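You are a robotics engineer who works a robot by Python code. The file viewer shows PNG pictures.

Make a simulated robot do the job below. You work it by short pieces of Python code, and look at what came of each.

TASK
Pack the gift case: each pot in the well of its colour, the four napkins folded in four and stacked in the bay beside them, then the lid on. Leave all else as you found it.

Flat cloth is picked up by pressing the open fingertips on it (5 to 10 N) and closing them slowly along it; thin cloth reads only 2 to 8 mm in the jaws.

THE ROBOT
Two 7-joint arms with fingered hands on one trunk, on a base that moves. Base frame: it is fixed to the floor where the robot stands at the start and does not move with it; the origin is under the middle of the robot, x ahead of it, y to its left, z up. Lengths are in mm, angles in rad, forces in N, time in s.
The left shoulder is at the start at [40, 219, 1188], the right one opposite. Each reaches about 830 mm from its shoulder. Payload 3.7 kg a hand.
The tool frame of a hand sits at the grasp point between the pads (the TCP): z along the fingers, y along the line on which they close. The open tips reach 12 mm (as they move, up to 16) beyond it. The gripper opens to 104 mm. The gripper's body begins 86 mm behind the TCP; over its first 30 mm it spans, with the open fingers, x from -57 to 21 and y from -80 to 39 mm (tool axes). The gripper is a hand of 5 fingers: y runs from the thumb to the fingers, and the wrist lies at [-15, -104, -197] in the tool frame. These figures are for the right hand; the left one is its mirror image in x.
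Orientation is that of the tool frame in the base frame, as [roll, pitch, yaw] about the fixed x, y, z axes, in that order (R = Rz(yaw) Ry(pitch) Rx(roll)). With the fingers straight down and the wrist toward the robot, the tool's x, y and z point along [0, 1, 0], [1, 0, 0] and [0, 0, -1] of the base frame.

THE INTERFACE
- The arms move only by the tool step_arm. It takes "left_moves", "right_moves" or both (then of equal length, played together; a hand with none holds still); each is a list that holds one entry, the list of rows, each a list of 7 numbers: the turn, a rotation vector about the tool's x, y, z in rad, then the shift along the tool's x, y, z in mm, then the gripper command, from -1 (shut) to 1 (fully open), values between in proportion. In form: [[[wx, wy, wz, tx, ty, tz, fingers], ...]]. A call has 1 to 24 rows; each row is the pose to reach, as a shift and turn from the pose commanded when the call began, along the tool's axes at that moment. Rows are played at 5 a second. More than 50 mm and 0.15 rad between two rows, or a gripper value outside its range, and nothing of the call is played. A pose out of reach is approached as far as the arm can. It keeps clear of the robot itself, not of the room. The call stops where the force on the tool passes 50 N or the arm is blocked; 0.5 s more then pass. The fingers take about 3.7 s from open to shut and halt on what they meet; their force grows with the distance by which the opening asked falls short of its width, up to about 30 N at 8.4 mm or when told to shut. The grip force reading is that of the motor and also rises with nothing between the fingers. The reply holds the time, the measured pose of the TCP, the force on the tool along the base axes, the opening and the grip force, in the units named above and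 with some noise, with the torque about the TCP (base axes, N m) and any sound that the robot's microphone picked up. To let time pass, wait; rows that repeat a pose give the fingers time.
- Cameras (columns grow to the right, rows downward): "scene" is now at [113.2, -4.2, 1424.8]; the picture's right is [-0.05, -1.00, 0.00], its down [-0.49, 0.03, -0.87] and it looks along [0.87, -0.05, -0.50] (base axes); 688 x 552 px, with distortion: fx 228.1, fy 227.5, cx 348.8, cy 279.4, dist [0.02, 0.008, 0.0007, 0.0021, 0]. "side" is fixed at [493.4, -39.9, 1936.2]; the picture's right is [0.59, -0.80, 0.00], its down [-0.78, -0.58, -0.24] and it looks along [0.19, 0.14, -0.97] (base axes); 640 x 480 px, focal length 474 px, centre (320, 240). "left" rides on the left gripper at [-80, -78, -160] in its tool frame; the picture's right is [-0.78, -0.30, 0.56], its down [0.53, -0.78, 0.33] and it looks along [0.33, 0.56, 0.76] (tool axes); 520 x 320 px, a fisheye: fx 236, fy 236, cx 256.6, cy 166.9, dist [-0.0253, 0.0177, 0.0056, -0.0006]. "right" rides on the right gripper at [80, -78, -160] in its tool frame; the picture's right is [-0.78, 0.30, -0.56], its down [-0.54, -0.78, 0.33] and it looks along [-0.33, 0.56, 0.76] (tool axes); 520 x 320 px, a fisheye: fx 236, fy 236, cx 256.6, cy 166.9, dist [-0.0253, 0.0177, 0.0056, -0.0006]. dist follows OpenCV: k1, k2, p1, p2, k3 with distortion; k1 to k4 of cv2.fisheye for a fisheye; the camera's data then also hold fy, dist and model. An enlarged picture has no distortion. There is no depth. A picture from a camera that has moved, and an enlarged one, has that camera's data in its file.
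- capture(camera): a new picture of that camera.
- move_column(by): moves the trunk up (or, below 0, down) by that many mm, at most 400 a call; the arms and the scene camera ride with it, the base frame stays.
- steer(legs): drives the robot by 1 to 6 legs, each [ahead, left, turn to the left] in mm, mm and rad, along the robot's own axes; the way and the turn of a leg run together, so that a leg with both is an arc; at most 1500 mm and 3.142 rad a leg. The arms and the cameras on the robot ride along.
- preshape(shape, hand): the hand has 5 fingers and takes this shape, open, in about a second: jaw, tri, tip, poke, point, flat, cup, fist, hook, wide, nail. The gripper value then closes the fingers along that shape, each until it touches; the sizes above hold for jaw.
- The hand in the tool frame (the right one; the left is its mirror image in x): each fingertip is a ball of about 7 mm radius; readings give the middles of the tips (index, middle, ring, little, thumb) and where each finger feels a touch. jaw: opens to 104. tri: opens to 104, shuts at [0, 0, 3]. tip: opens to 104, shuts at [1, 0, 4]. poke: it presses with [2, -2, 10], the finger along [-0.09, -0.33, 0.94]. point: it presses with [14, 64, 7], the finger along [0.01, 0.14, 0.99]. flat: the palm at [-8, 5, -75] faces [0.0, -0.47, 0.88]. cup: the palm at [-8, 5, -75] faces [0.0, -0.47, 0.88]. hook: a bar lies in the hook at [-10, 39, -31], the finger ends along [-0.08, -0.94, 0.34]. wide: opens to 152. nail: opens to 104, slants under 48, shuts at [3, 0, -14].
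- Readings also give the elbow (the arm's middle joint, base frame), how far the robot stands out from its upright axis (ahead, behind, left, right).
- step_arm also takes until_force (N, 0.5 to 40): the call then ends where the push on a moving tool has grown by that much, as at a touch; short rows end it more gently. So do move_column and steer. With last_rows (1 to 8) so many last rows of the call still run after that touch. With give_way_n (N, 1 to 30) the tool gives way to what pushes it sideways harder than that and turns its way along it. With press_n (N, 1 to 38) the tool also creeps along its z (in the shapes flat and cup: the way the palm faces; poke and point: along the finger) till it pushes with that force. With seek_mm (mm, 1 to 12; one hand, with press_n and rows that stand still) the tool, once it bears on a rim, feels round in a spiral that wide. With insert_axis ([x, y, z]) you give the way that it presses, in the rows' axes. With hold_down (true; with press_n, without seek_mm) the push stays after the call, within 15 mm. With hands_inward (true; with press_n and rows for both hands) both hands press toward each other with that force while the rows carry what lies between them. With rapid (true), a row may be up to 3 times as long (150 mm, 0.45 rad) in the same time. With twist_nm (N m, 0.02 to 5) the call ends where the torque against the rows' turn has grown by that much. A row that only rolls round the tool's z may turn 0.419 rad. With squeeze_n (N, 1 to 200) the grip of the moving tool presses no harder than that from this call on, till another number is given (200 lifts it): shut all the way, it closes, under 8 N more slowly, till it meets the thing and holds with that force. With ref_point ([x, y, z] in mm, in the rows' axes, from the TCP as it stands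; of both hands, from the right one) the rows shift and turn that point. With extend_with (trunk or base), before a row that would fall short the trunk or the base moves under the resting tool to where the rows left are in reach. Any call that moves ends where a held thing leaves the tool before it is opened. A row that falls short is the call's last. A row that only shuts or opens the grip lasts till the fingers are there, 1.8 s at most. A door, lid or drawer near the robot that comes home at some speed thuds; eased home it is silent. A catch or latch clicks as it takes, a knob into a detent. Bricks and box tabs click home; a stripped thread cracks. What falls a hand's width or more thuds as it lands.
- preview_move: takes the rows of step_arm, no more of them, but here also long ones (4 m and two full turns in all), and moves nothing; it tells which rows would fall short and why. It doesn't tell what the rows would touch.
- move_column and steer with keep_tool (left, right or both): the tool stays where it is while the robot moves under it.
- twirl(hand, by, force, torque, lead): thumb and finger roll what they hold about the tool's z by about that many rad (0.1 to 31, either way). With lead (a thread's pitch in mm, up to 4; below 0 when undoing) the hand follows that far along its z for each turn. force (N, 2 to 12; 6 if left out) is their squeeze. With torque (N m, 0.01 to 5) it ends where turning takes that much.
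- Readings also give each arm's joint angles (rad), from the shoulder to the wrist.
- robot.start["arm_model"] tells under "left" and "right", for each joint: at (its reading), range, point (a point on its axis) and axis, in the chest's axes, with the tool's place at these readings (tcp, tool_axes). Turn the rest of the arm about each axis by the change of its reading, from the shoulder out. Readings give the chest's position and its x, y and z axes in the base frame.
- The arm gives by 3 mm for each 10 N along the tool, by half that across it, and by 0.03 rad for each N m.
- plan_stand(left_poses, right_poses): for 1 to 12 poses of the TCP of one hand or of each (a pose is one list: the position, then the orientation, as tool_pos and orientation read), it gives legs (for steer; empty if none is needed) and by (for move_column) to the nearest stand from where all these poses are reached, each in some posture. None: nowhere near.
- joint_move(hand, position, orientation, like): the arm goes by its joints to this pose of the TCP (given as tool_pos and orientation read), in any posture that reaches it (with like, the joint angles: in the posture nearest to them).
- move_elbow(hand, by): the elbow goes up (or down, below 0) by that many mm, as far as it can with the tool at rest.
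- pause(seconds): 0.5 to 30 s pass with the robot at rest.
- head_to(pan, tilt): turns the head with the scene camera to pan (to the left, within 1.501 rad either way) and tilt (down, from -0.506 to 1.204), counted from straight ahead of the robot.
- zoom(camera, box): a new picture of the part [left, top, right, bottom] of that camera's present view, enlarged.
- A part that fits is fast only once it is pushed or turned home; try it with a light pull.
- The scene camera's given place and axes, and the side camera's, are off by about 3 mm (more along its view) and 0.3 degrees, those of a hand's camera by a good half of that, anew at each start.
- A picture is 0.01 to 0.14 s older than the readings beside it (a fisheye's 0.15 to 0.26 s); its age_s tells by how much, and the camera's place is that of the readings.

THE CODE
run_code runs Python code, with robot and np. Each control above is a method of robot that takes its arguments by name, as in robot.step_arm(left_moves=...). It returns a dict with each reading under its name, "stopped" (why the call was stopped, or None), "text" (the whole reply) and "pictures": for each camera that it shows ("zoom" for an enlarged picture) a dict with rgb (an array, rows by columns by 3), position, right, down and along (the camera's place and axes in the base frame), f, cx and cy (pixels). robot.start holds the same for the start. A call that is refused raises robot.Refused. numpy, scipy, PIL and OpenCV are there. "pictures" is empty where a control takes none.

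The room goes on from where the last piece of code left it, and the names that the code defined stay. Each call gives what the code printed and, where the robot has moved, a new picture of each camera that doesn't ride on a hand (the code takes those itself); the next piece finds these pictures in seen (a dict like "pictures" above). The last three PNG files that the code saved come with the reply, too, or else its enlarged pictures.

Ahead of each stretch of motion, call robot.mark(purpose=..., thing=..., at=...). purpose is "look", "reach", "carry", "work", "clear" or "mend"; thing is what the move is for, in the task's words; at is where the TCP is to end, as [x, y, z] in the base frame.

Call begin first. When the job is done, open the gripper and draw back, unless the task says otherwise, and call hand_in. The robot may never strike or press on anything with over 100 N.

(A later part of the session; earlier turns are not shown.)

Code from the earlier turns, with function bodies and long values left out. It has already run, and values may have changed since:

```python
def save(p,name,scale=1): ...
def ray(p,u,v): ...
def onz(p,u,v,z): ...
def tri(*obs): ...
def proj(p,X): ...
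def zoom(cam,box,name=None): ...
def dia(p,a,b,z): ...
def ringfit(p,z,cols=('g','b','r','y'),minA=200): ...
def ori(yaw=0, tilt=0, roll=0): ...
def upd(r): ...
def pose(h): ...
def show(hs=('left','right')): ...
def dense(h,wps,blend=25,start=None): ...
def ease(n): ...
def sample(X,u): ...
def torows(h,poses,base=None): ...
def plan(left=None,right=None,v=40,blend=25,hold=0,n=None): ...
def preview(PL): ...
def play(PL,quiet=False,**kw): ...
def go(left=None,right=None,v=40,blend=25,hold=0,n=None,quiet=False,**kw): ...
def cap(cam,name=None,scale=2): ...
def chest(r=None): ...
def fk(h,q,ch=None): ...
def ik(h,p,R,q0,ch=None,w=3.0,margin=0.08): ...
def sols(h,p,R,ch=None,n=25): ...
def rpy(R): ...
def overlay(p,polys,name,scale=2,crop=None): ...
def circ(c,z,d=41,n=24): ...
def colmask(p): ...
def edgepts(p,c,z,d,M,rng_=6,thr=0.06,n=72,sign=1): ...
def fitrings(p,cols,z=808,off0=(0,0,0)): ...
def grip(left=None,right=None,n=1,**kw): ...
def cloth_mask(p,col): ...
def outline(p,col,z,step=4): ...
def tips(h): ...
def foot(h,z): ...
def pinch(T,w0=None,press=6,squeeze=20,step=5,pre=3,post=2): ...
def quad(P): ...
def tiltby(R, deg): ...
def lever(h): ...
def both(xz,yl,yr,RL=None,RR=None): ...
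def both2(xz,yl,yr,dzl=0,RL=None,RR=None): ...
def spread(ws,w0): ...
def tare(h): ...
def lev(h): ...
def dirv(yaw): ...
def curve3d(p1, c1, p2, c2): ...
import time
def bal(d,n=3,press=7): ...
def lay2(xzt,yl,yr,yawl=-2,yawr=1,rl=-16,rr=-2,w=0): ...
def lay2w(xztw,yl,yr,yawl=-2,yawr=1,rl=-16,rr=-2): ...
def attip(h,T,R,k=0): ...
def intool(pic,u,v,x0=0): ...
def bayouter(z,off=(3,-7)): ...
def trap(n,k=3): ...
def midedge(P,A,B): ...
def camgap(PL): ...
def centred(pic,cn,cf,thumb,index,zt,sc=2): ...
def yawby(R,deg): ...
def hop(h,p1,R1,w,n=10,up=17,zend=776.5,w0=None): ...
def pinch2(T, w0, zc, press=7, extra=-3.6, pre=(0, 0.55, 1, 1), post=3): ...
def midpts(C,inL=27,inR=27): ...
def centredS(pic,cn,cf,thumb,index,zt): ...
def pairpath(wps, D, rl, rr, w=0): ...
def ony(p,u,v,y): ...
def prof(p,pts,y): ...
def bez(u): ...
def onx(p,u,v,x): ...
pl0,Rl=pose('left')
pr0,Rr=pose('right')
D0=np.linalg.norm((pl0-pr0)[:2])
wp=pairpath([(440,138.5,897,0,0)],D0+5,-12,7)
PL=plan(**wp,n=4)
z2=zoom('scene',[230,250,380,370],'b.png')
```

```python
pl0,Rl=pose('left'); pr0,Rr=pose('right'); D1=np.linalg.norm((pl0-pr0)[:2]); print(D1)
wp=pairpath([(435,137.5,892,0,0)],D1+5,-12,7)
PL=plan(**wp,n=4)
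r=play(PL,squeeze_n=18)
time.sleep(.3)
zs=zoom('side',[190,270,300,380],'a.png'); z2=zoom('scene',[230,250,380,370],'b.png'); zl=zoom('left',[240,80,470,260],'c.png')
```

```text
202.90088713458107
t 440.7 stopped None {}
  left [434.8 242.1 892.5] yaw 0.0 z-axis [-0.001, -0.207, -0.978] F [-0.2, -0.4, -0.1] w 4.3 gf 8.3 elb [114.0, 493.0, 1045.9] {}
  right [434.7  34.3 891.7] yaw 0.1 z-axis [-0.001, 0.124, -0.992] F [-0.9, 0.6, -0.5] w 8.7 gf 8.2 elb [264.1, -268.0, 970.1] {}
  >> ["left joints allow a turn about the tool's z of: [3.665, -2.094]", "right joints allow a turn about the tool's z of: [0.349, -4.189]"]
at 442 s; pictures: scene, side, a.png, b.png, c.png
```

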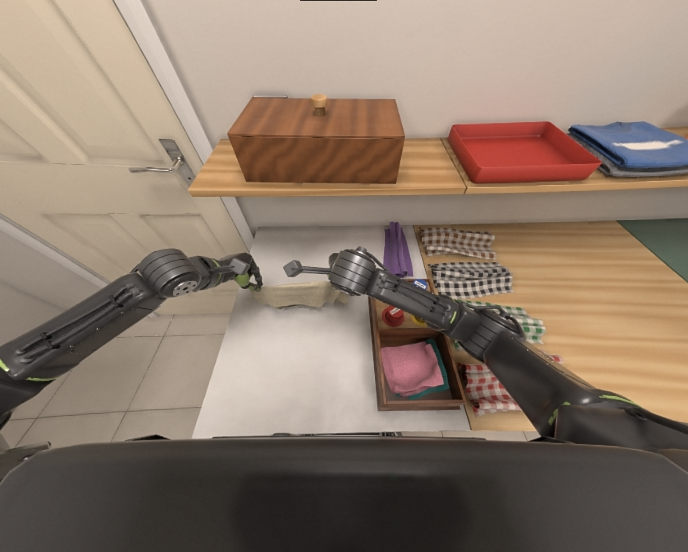

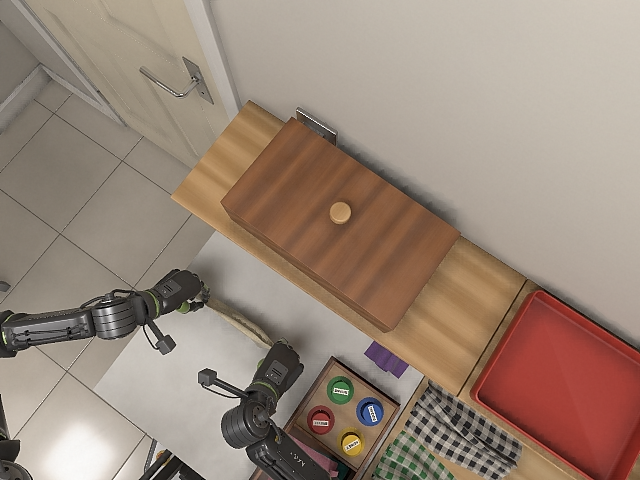

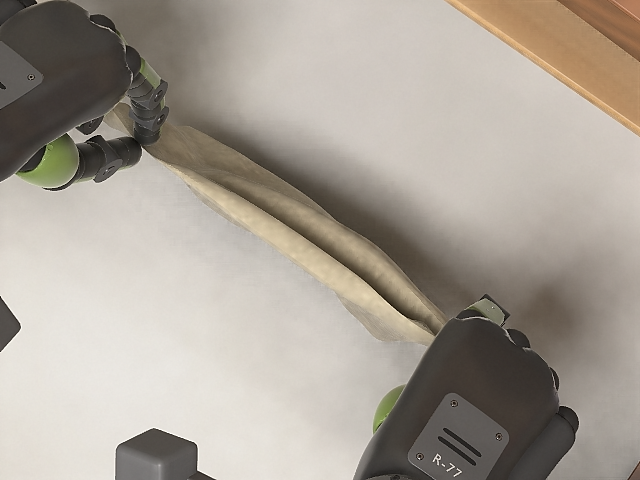

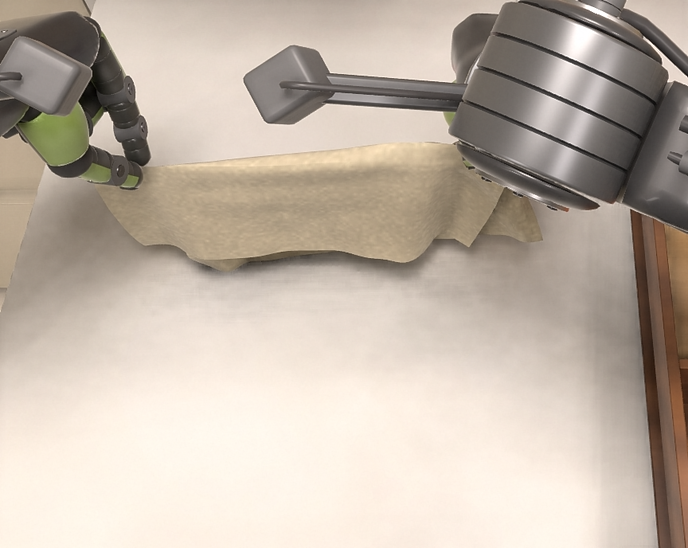

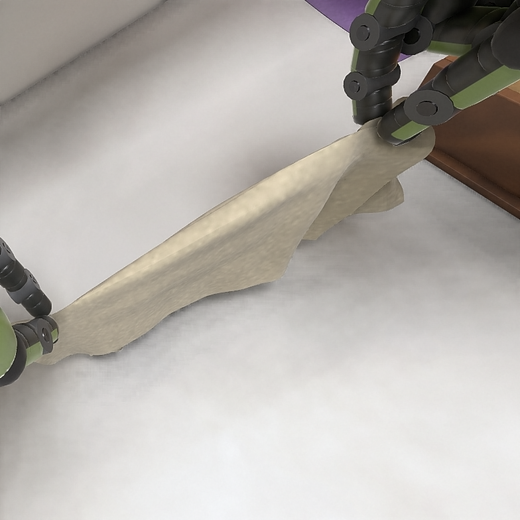

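```python
zr=zoom('right',[20,70,230,240],'a.png'); zl2=cap('left','b.png'); z3=zoom('scene',[245,275,345,320],'c.png')
```

```text
at 442 s; pictures: a.png, b.png, c.png
```

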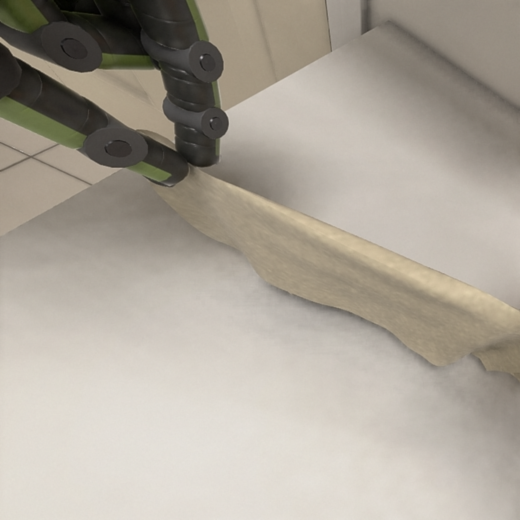

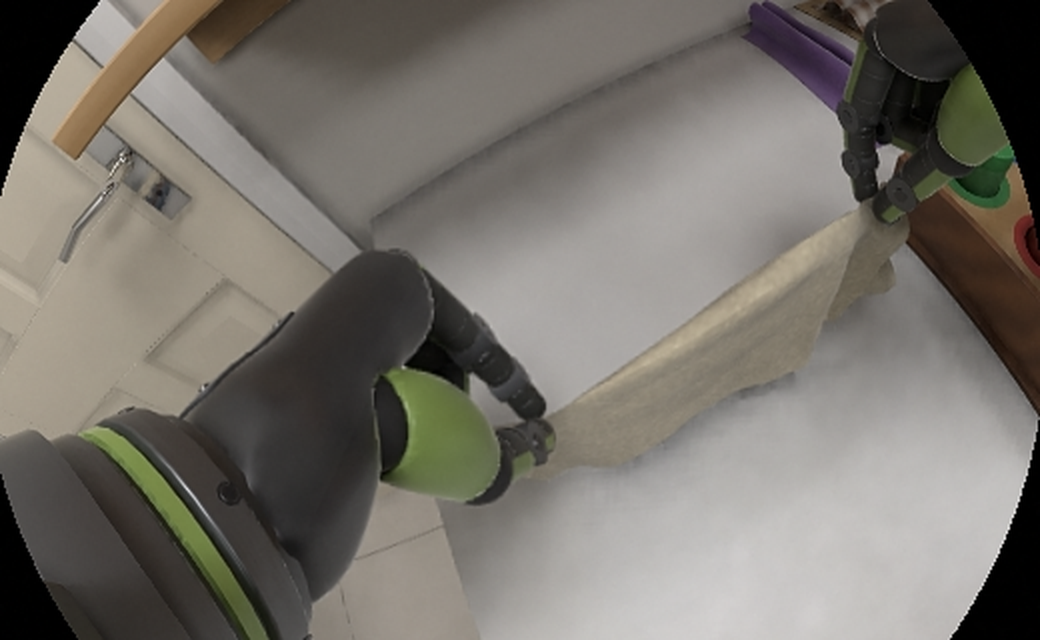

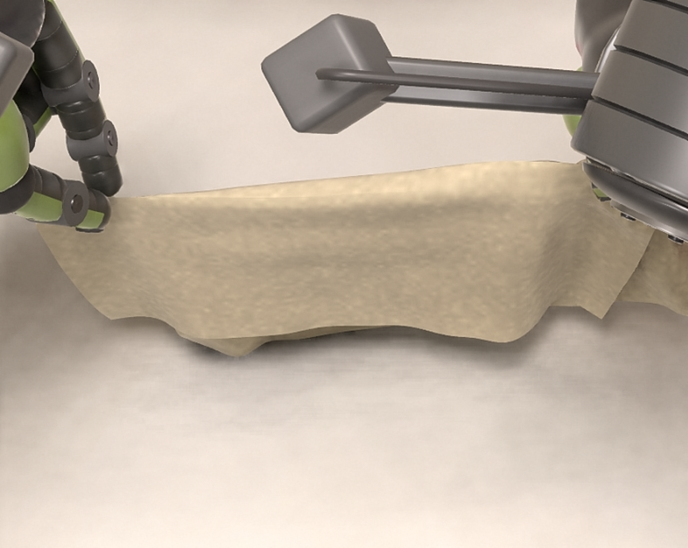

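```python
print(onz(z3,238,357,757))
wp=pairpath([(412,137,889,0,0),(398,137,877,0,1),(388,137,863,0,3),(317,137,788,0,17),(310,137,780,0,19)],206,-12,7)
PL=plan(**wp,v=15,blend=15); print(len(PL['left']),camgap(PL).min(),preview(PL)[:30])
robot.mark(purpose='work',thing='beige napkin',at=[310,137,780])
r=play(PL,squeeze_n=18)
time.sleep(.3)
zs=zoom('side',[140,280,290,430],'a.png'); z2=zoom('scene',[235,285,365,385],'b.png'); pl_=cap('left','c.png')
```

```text
[431.75 217.17 757.  ]
14 101.0 every row is in reach
left fin
t 445.6 stopped None {}
  left [310.6 239.2 779.6] yaw 0.2 z-axis [0.319, -0.212, -0.924] F [-0.2, 0.2, 0.5] w 4.1 gf 8.5 elb [-48.9, 481.0, 1032.9] {}
  right [310.2  33.9 780. ] yaw 0.1 z-axis [0.319, 0.128, -0.939] F [-0.7, 0.6, -0.3] w 8.7 gf 8.4 elb [171.9, -299.0, 912.0] {}
  >> ["left joints allow a turn about the tool's z of: [4.887, -2.094]", "right joints allow a turn about the tool's z of: [1.047, -2.269]"]
at 446 s; pictures: scene, side, a.png, b.png, c.png
```

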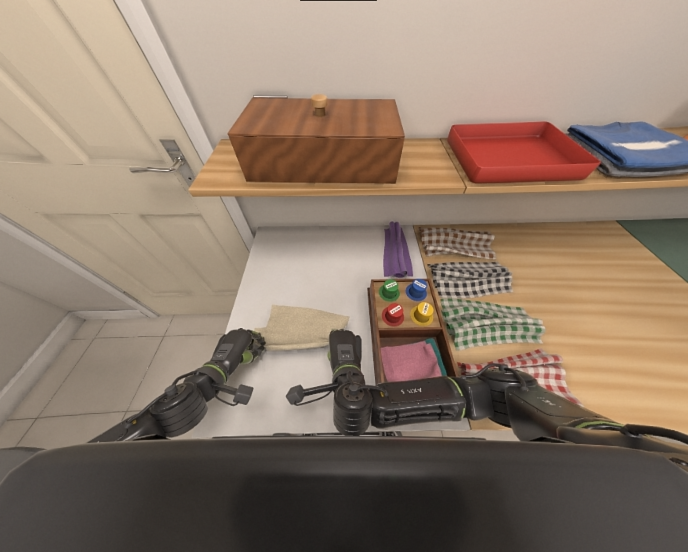

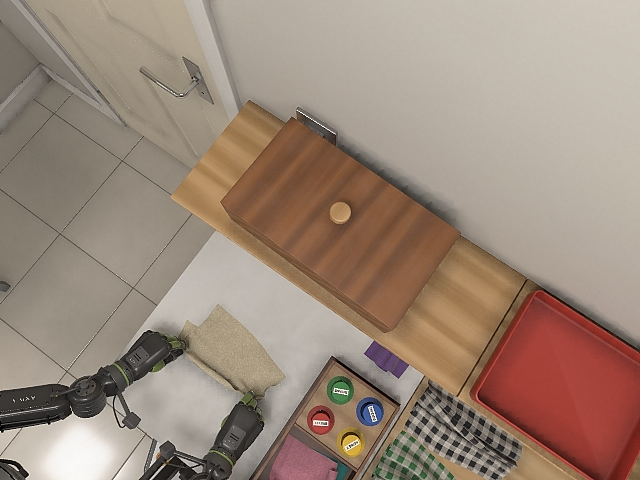

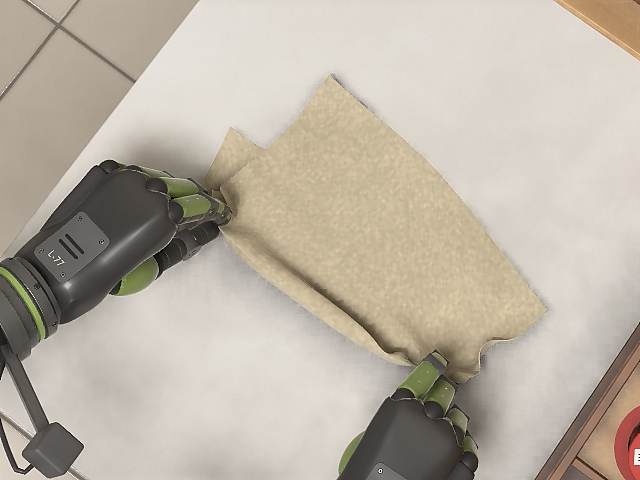

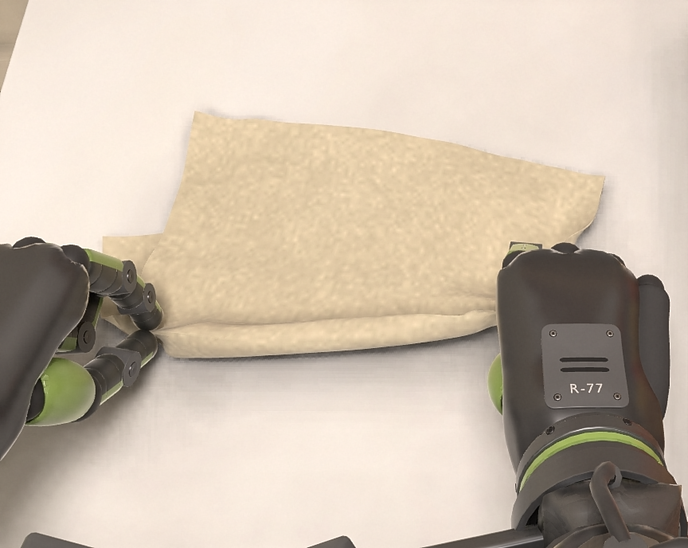

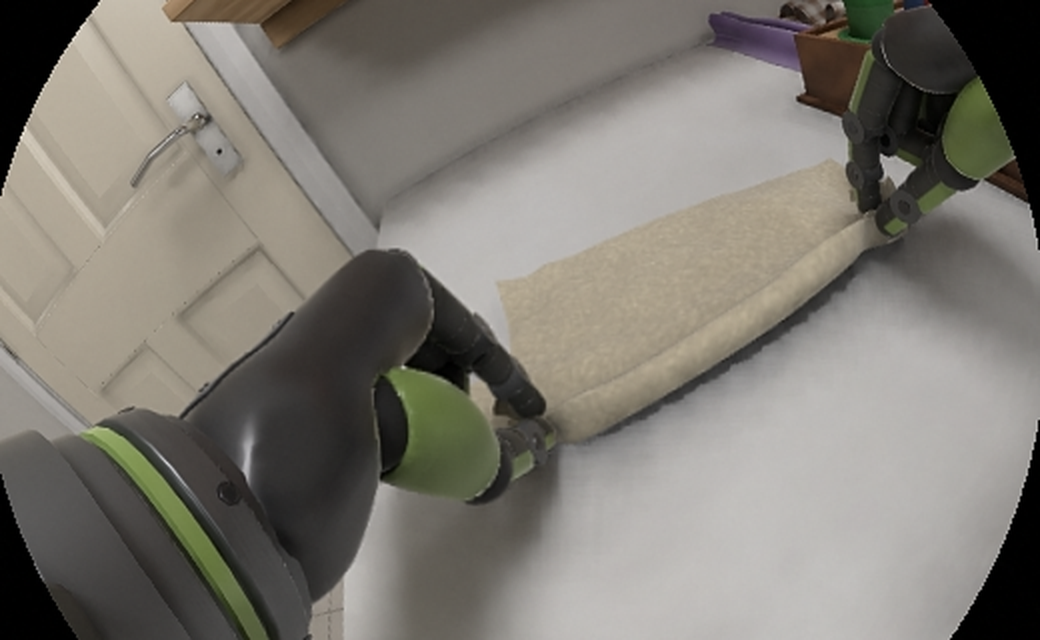

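```python
for n,(u,v,z) in dict(TL=(195,112,757),TR=(604,177,757),Tmid=(400,135,757),BL=(103,237,757),BLx=(163,234,757),roll_n=(330,352,768),roll_f=(330,318,772),rollL=(175,357,768)).items(): print('scene',n,onz(z2,u,v,z).round(1))
for n,(u,v,z) in dict(TL=(331,74,757),TR=(549,311,757),BL=(231,127,757),BLx=(265,150,757),roll_n=(310,310,768),roll_f=(325,293,772)).items(): print('side',n,onz(zs,u,v,z).round(1))
za=zoom('side',[160,320,215,365],'a.png'); zb=zoom('side',[225,370,295,420],'b.png'); zc=cap('right','c.png')
```

```text
scene TL [449.4 244.7 757. ]
scene TR [407.2   0.5 757. ]
scene Tmid [434.2 120.8 757. ]
scene BL [369.6 280.3 757. ]
scene BLx [371.5 247.2 757. ]
scene roll_n [301.4 142.5 768. ]
scene roll_f [318. 144. 772.]
scene rollL [298.7 222.3 768. ]
side TL [446.6 238.9 757. ]
side TR [406.6  -4.6 757. ]
side BL [369.4 275.  757. ]
side BLx [371.5 242.7 757. ]
side roll_n [302.7 138.1 768. ]
side roll_f [319.3 136.2 772. ]
at 449 s; pictures: a.png, b.png, c.png
```

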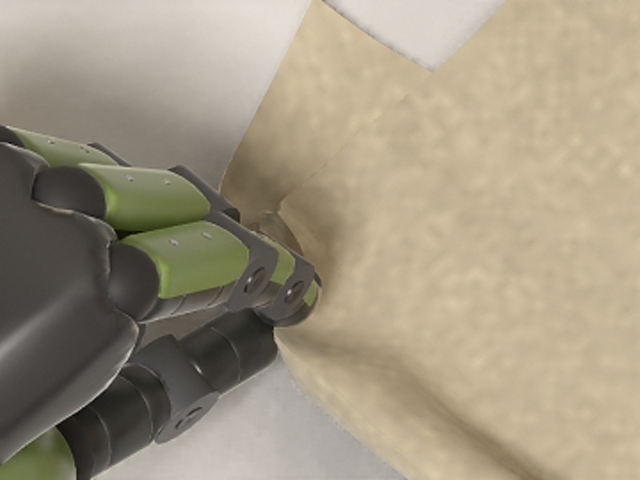

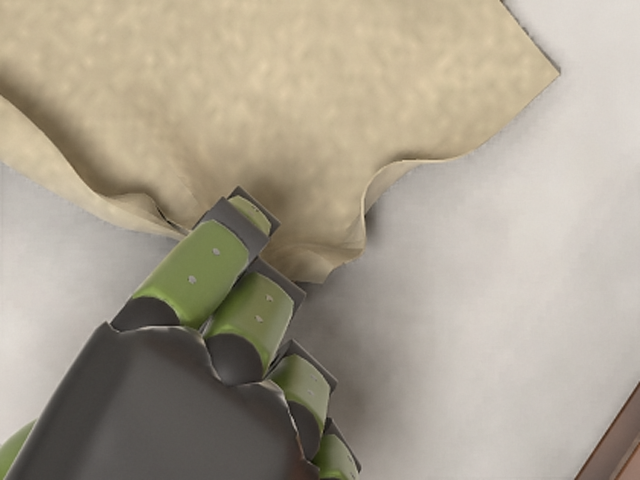

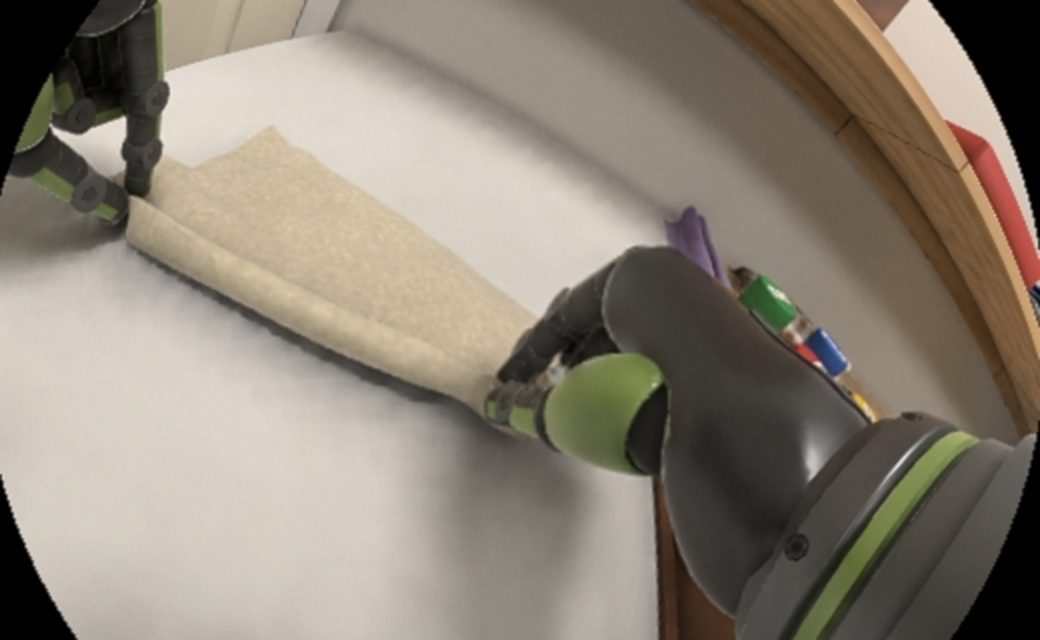

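```python
rows=[(310,780,19,10),(310,779.5,19,18),(306,779,19,20),(297,779,19,20),(286,779,18,20),(277,781,17,20),(273,790,14,20),(276,803,9,20),(284,812,4,20)]
PL=lay2w(rows,240,34,yawl=0,yawr=0,rl=-12,rr=7)
PL={h:[(np.array(p,float),R,w) for p,R,w in v] for h,v in PL.items()}
robot.mark(purpose='clear',thing='beige napkin',at=[284,137,812])
r=play(PL)
time.sleep(.3)
zs=zoom('side',[140,280,290,430],'a.png'); z2=zoom('scene',[235,285,365,385],'b.png'); pl_=cap('left','c.png')
```

```text
t 452.0 stopped None {}
  left [283.8 240.3 812.6] yaw -0.0 z-axis [0.071, -0.208, -0.976] F [-0.2, 0.3, -0.1] w 20.0 gf 0.1 elb [4.0, 519.1, 1091.9] {}
  right [284.2  34.1 811.5] yaw -0.4 z-axis [0.071, 0.124, -0.99] F [-1.0, 0.9, -0.7] w 19.1 gf 0.1 elb [173.0, -285.0, 909.0] {}
  >> ["left joints allow a turn about the tool's z of: [0.524, -0.349]", "right joints allow a turn about the tool's z of: [0.698, -1.92]"]
at 452 s; pictures: scene, side, a.png, b.png, c.png
```

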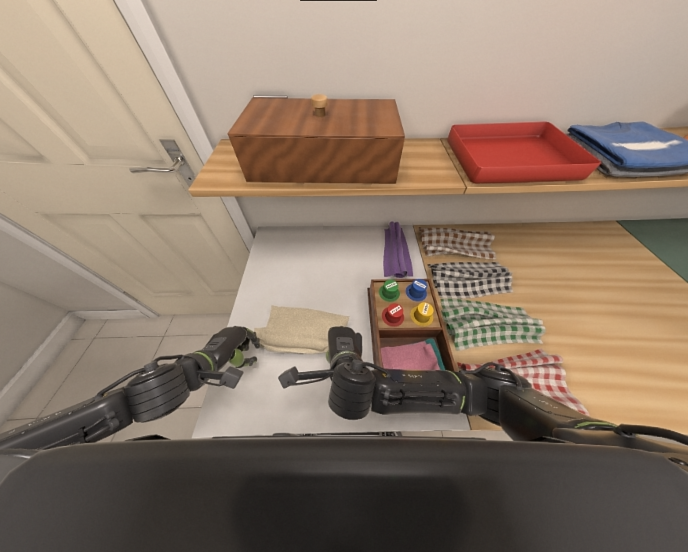

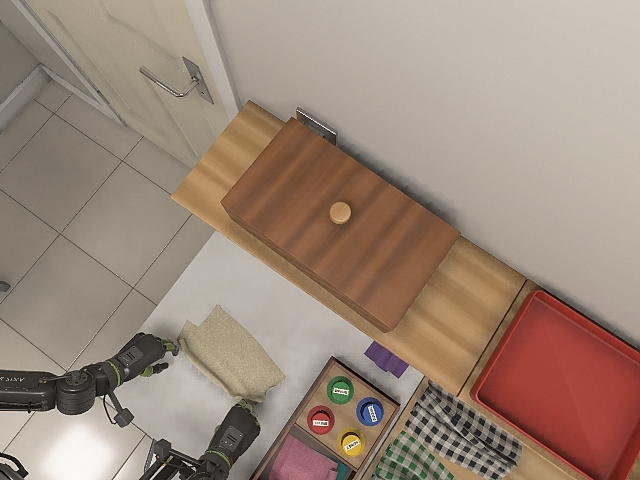

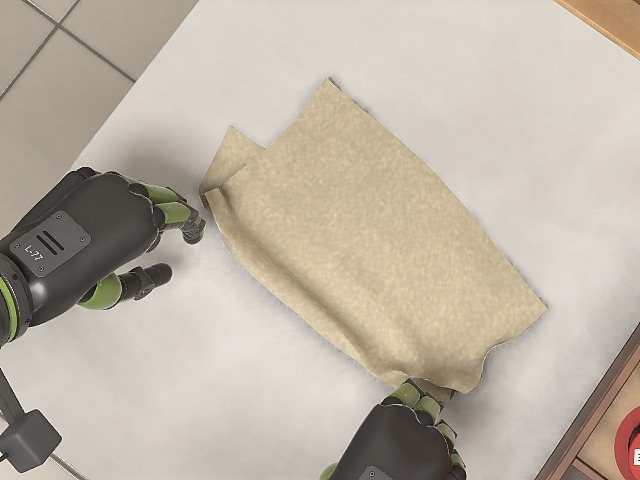

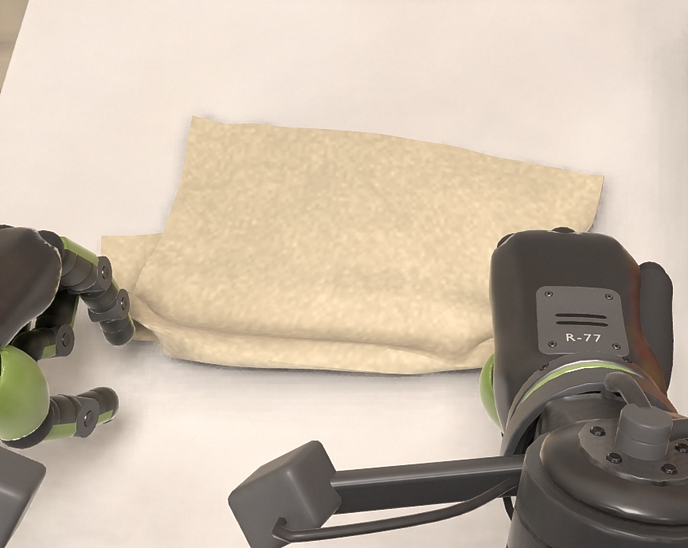

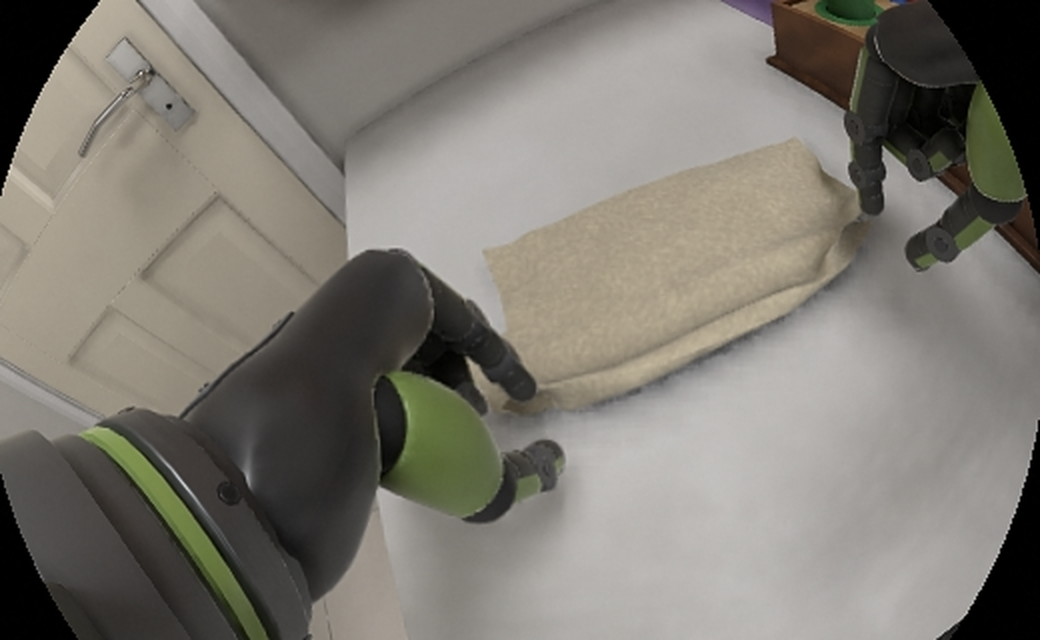

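```python
RL=ori(-10,-17,-20); RR=ori(14,-16,20)
tl=attip('left',[362,272.5,774],RL); tr_=attip('right',[433,156,774],RR)
PL=plan(left=[(tl+[-18,-6,22],RL,20),(tl,RL,20)],right=[(tr_+[-30,-22,26],RR,20),(tr_,RR,20)],v=30,blend=20)
print(len(PL['left']),camgap(PL),preview(PL))
PE=dict(left=[(attip('left',[440,251,767],RL),RL,20)],right=[(tr_-[0,0,7],RR,20)]); print(camgap(PE),preview(PE))
```

```text
9 [102. 104. 108. 112. 117. 122. 122. 118. 116.] every row is in reach
left fingertips at the last pose, as now bent (base frame): [[362.0, 272.0, 773.0], [360.0, 299.0, 822.0], [360.0, 317.0, 825.0], [362.0, 329.0, 828.0], [329.0, 278.0, 784.0]]
right fingertips at the last pose, as now bent (base frame): [[433.0, 157.0, 775.0], [431.0, 130.0, 823.0], [434.0, 112.0, 827.0], [436.0, 99.0, 829.0], [400.0, 148.0, 785.0]]
[75.] every row is in reach
left fingertips at the last pose, as now bent (base frame): [[440.0, 251.0, 766.0], [438.0, 277.0, 815.0], [438.0, 295.0, 818.0], [441.0, 308.0, 821.0], [407.0, 257.0, 777.0]]
right fingertips at the last pose, as now bent (base frame): [[433.0, 156.0, 768.0], [431.0, 130.0, 817.0], [434.0, 112.0, 820.0], [436.0, 99.0, 822.0], [400.0, 148.0, 778.0]]
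at 452 s; pictures: scene, side
```

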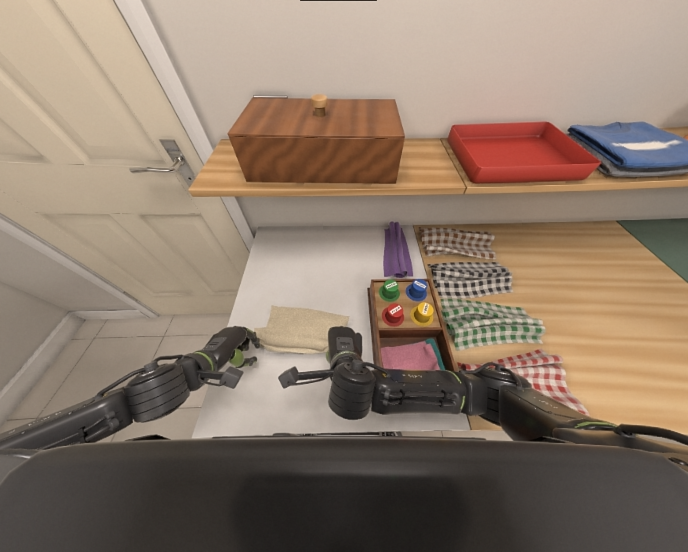

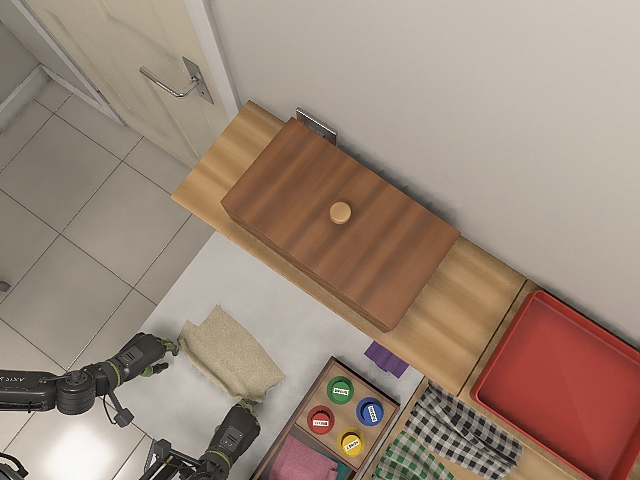

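```python
robot.mark(purpose='mend',thing='beige napkin',at=tl.tolist())
r=play(PL); tare('left'); tare('right')
time.sleep(.3)
zs=zoom('side',[140,280,290,430],'a.png'); zl=zoom('left',[200,130,330,260],'b.png'); pr=cap('right','c.png')
print(tips('left')[0],tips('right')[0])
```

```text
t 454.9 stopped None {}
  left [347.6 275.8 781.1] yaw -10.0 z-axis [-0.328, -0.286, -0.9] F [-0.4, -0.1, 0.1] w 20.0 gf 0.0 elb [73.2, 510.0, 1065.1] {}
  right [417.9 151.3 783.1] yaw 14.0 z-axis [-0.332, 0.263, -0.906] F [-0.6, 0.8, -0.1] w 19.1 gf 0.1 elb [249.0, -197.0, 951.0] {}
  >> ["left joints allow a turn about the tool's z of: [3.142, -2.618]", "right joints allow a turn about the tool's z of: [0.698, -1.745]"]
[362.1  272.14 773.09] [432.31 156.32 774.76]
at 455 s; pictures: scene, side, a.png, b.png, c.png
```

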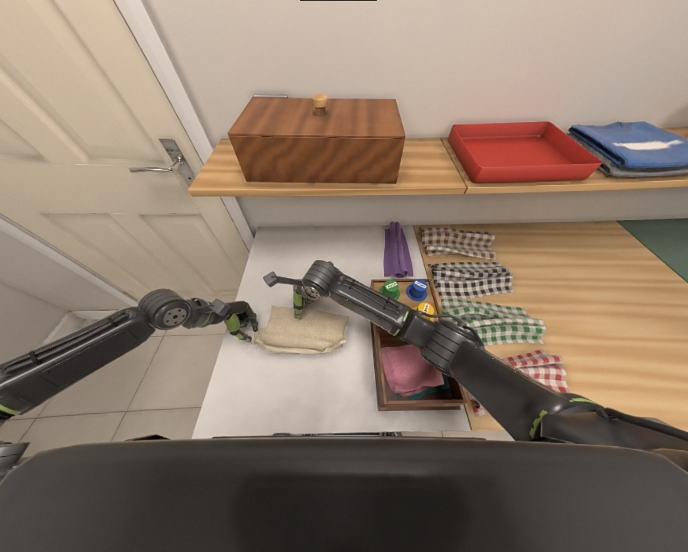

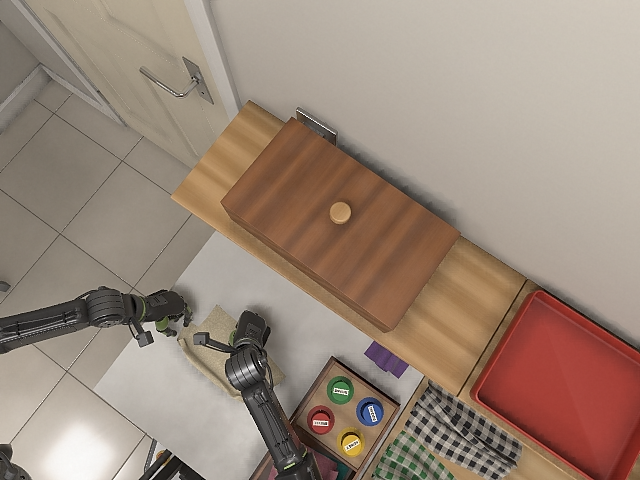

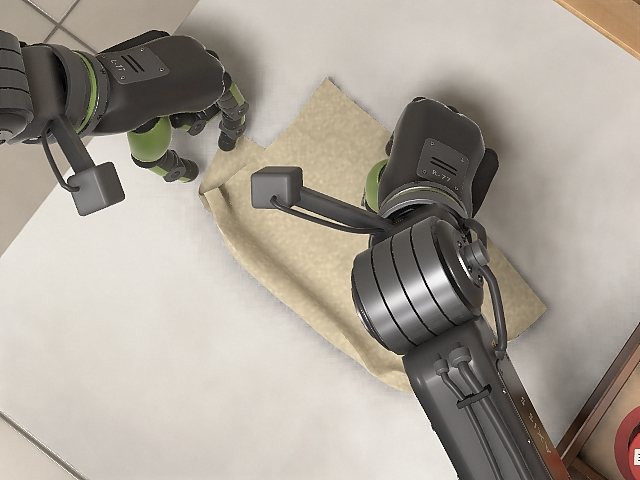

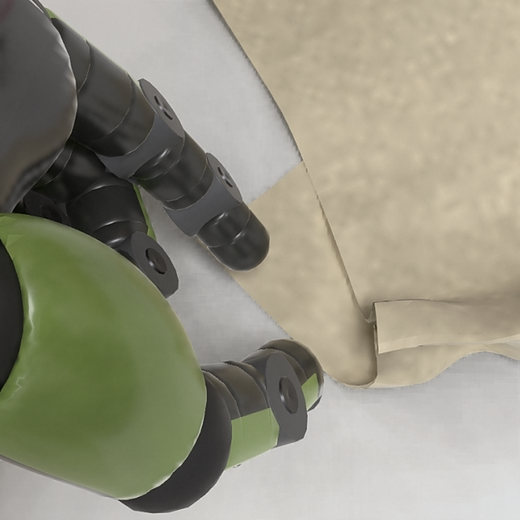

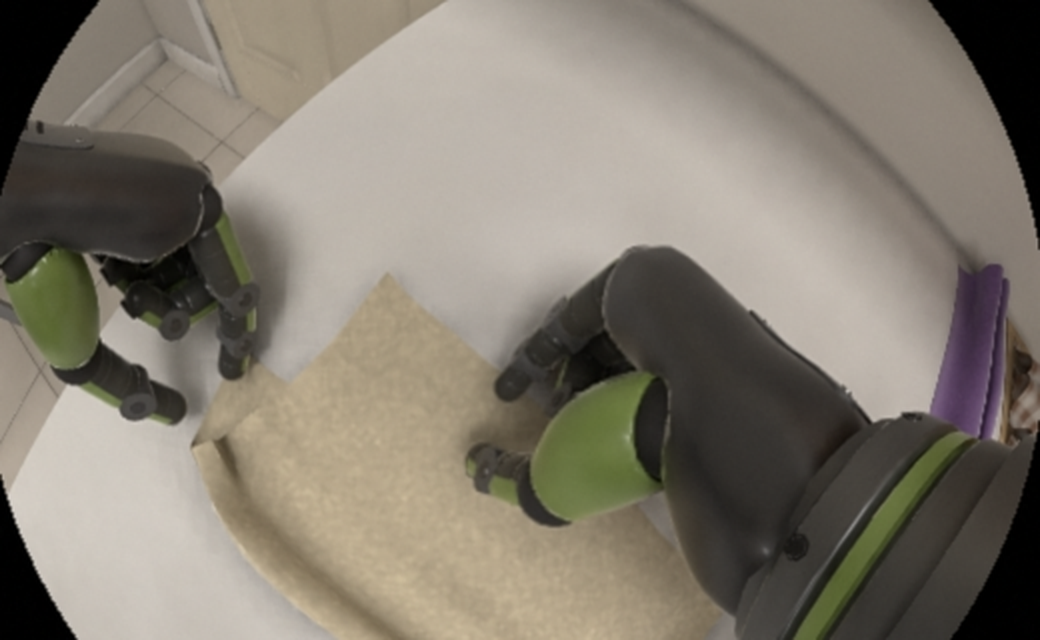

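```python
for n,(u,v) in dict(e1=(240,285),e2=(325,375),f1=(255,200),f2=(303,163),topedge=(330,225),TLdir=(215,5)).items(): print('left',n,onz(zl,u,v,760).round(1))
for n,(u,v) in dict(TL=(388/2,273/2),e1=(495/2,370/2),e2=(640/2,508/2),BLx=(288/2,383/2)).items(): print('right',n,onz(pr,u,v,760).round(1))
z2=zoom('scene',[235,285,365,385],'b.png')
```

```text
left e1 [354.6 275.6 760. ]
left e2 [325.6 269.4 760. ]
left f1 [370.7 261.1 760. ]
left f2 [372.1 245.8 760. ]
left topedge [355.1 248.7 760. ]
left TLdir [422.2 241.9 760. ]
right TL [445.2 236.6 760. ]
right e1 [438.6 166.4 760. ]
right e2 [424.8  68.5 760. ]
right BLx [373.1 240.2 760. ]
at 455 s; pictures: b.png
```

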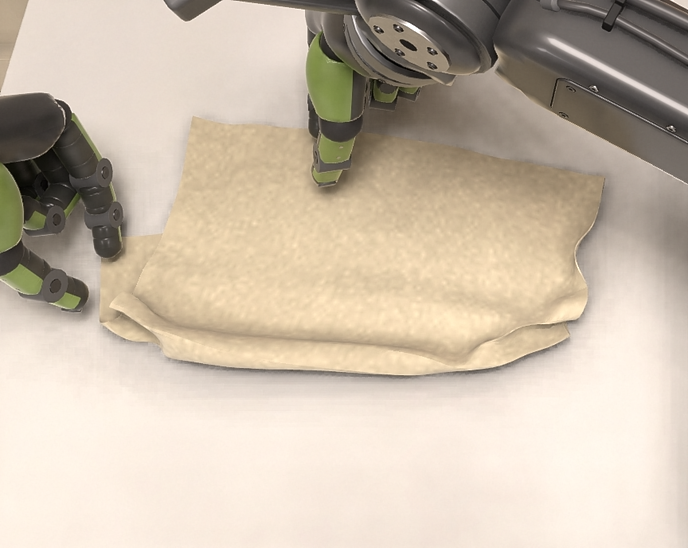

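```python
pl0,Rl=pose('left'); pr0,Rr=pose('right')
L=[];Rw=[]
dl=np.array([-1,-2,0.]); dr=np.array([-3.5,0,0.])
for dz,u in ((-4,0.7),(-7,1),(-8,1)):
    L.append((pl0+dl*u+[0,0,dz],Rl,20)); Rw.append((pr0+dr*u+[0,0,dz-1],Rr,20))
for u in trap(14):
    L.append((pl0+dl+[66*u,-15*u**1.5,-8],Rl,20)); Rw.append((pr0+dr+[0,0,-9],Rr,20))
PL=dict(left=L,right=Rw); print(camgap(PL).min())
robot.mark(purpose='mend',thing='beige napkin',at=L[-1][0].tolist())
r=play(PL,press_n=4.5)
time.sleep(.3)
z2=zoom('scene',[235,285,365,385],'a.png'); zl=zoom('left',[200,130,400,290],'b.png'); pr=cap('right','c.png')
print(tips('left')[0],tips('right')[0])
```

```text
76.0
t 458.8 stopped None {}
  left [412.6 258.8 777. ] yaw -10.1 z-axis [-0.324, -0.29, -0.901] F [-2.8, 0.1, 8.9] w 21.8 gf 0.0 elb [117.9, 476.1, 1018.9] {'left_touch': [[6.3, 19.8, 10.8], None, None, None, None]}
  right [413.2 153.2 774.8] yaw 14.2 z-axis [-0.328, 0.266, -0.906] F [-2.4, 0.8, 6.2] w 19.1 gf 0.1 elb [244.0, -196.1, 946.9] {'right_touch': [[-5.6, 17.9, 11.5], None, None, None, None]}
  >> ["left joints allow a turn about the tool's z of: [2.094, -2.967]", "right joints allow a turn about the tool's z of: [0.698, -1.745]"]
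[429.14 253.57 768.18] [427.63 158.28 766.54]
at 459 s; pictures: scene, side, a.png, b.png, c.png
```

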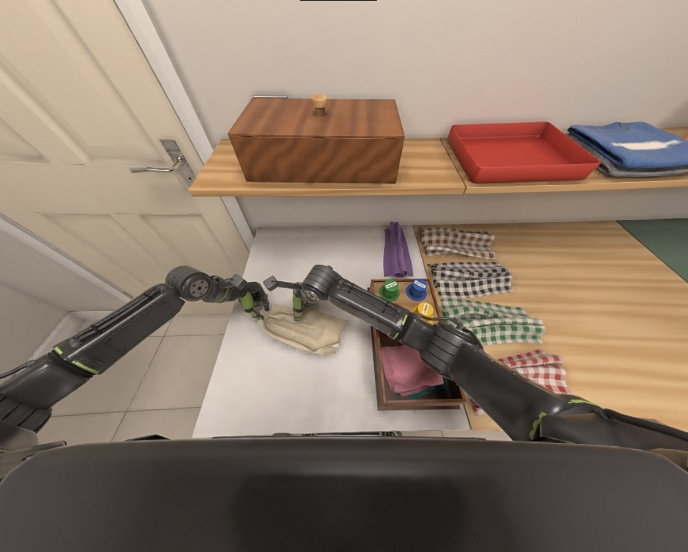

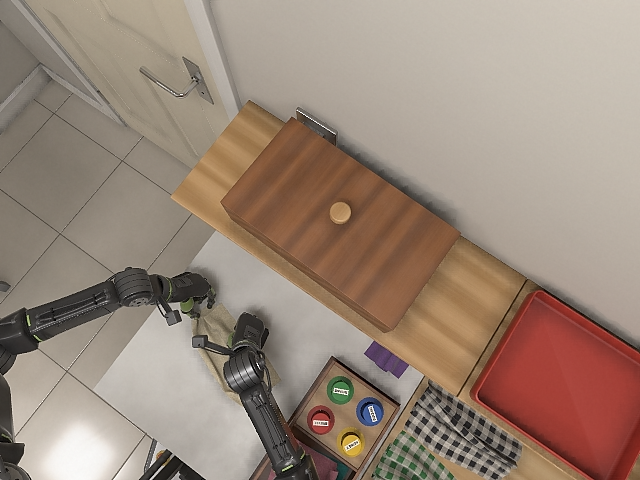

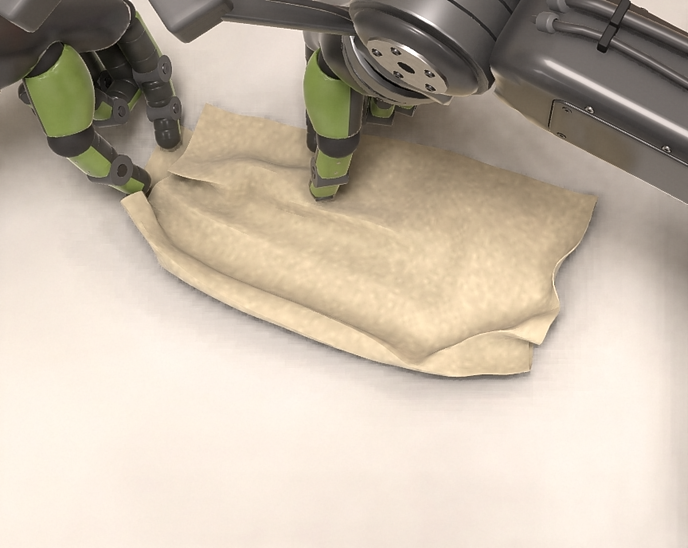

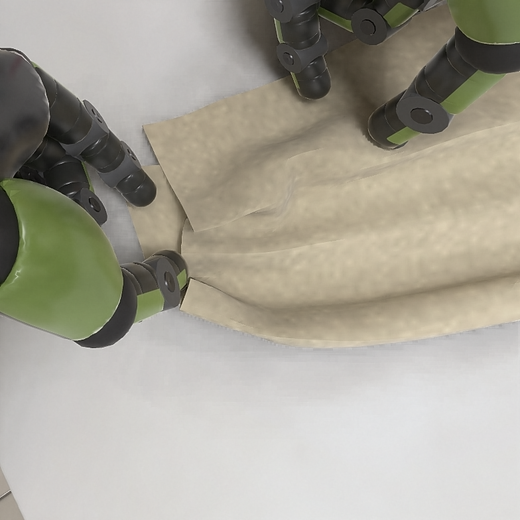

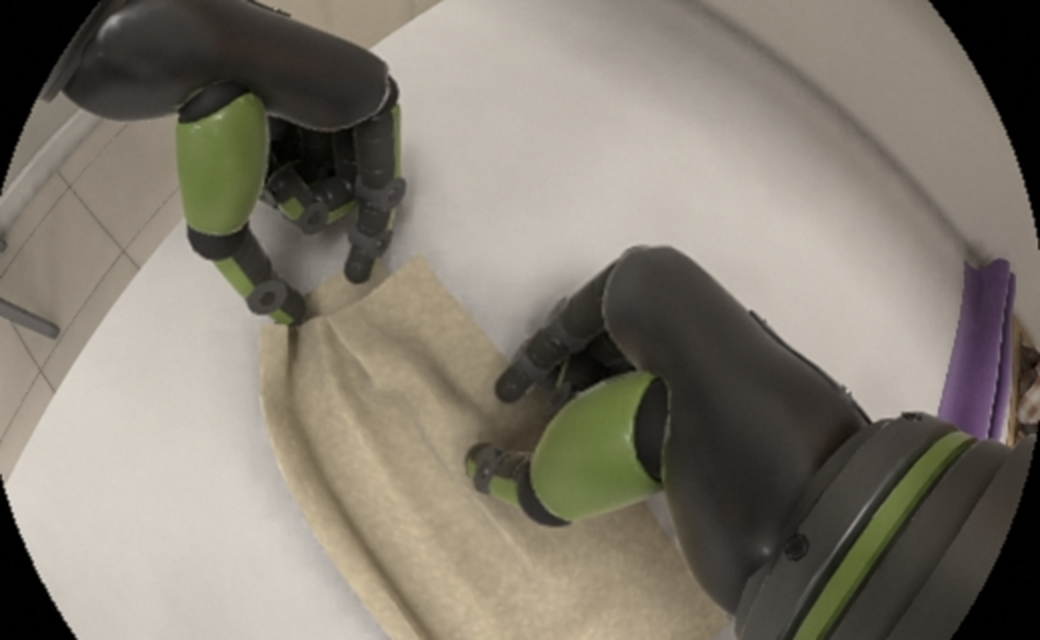

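```python
for n,(u,v) in dict(TL=(203,104),e1=(300,126),e2=(450,153),TR=(597,198),r1=(555,272),foldR=(530,372),foldM=(330,350),foldL=(160,262)).items(): print('scene',n,onz(z2,u,v,757).round(1))
for n,(u,v) in dict(TL=(144,126),e=(280,80),BL=(158,165),le=(192,232)).items(): print('left',n,onz(zl,u,v,760).round(1))
for n,(u,v) in dict(TL=(418/2,257/2),e1=(505/2,358/2)).items(): print('right',n,onz(pr,u,v,760).round(1))
zq=zoom('scene',[315,305,360,360],'a.png')
RL=ori(-6,10,-12); RR=ori(0,10,7)
for x in (620,650):
    PE=dict(left=[(np.array([x,222,773.]),RL,30)],right=[(np.array([x,28,773.]),RR,30)]); print(camgap(PE),preview(PE))
```

```text
scene TL [454.8 241.  757. ]
scene e1 [440.  180.7 757. ]
scene e2 [422.4  90.5 757. ]
scene TR [393.9   4.5 757. ]
scene r1 [349.6  27.4 757. ]
scene foldR [294.7  39.1 757. ]
scene foldM [306.1 145.2 757. ]
scene foldL [354.9 245.4 757. ]
left TL [454.  235.6 760. ]
left e [438.  174.3 760. ]
left BL [435.3 239.9 760. ]
left le [403.1 243.1 760. ]
right TL [453.3 229.7 760. ]
right e1 [439.  167.7 760. ]
[101.] every row is in reach
left fingertips at the last pose, as now bent (base frame): [[639.0, 220.0, 767.0], [610.0, 242.0, 810.0], [608.0, 260.0, 814.0], [608.0, 272.0, 819.0], [602.0, 224.0, 761.0]]
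right fingertips at the last pose, as now bent (base frame): [[638.0, 27.0, 768.0], [608.0, 12.0, 813.0], [604.0, -5.0, 819.0], [602.0, -16.0, 824.0], [603.0, 27.0, 763.0]]
[101.] every row is in reach
left fingertips at the last pose, as now bent (base frame): [[669.0, 220.0, 766.0], [640.0, 242.0, 810.0], [638.0, 260.0, 814.0], [638.0, 272.0, 818.0], [632.0, 224.0, 761.0]]
right fingertips at the last pose, as now bent (base frame): [[668.0, 27.0, 768.0], [638.0, 12.0, 813.0], [634.0, -5.0, 819.0], [632.0, -17.0, 824.0], [633.0, 27.0, 763.0]]
at 459 s; pictures: scene, side, a.png
```

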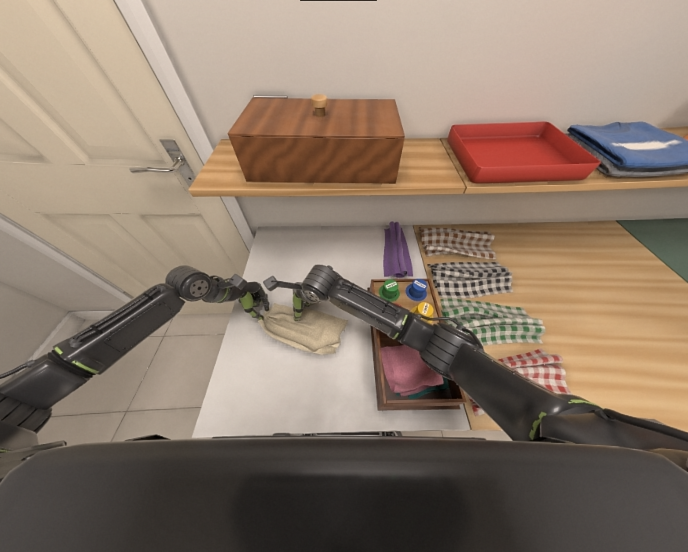

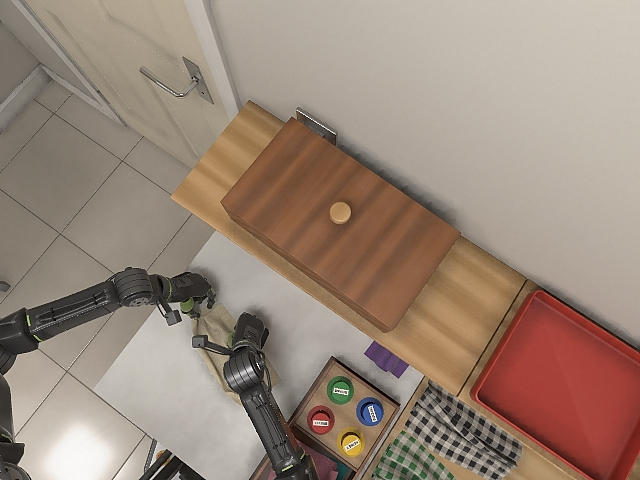

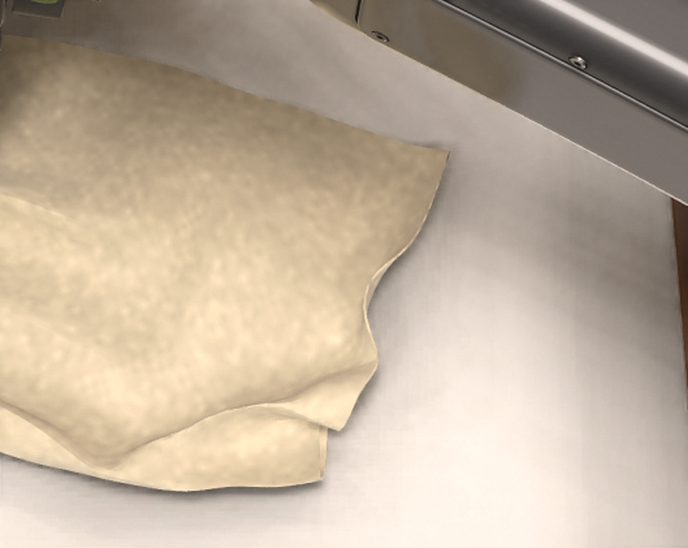

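```python
pl0,Rl=pose('left'); pr0,Rr=pose('right')
L=[];Rw=[]
for u in trap(12):
    L.append((pl0+[-88*u,17*u,0],Rl,20)); Rw.append((pr0,Rr,20))
PL=dict(left=L,right=Rw); print(camgap(PL).min())
robot.mark(purpose='mend',thing='beige napkin',at=L[-1][0].tolist())
r=play(PL,press_n=4.5)
time.sleep(.3)
z2=zoom('scene',[235,285,365,385],'a.png'); zl=zoom('left',[200,100,420,290],'b.png'); pr=cap('right','c.png')
print(tips('left')[0],tips('right')[0])
```

```text
77.0
t 461.7 stopped None {}
  left [324.9 276.1 775.8] yaw -10.1 z-axis [-0.324, -0.287, -0.902] F [0.5, -0.2, 3.0] w 19.1 gf 0.1 elb [60.9, 516.0, 1079.1] {'left_touch': [[5.4, 16.6, 11.0], None, None, None, None]}
  right [414.6 153.  775.1] yaw 14.2 z-axis [-0.33, 0.266, -0.906] F [-1.6, 0.9, 5.2] w 21.2 gf 0.0 elb [244.9, -196.9, 947.0] {'right_touch': [[-6.0, 19.0, 10.9], None, None, None, None]}
  >> ["left joints allow a turn about the tool's z of: [3.316, -2.443]", "right joints allow a turn about the tool's z of: [0.698, -1.745]"]
[338.63 272.22 768.11] [430.09 157.94 767.04]
at 462 s; pictures: scene, side, a.png, b.png, c.png
```

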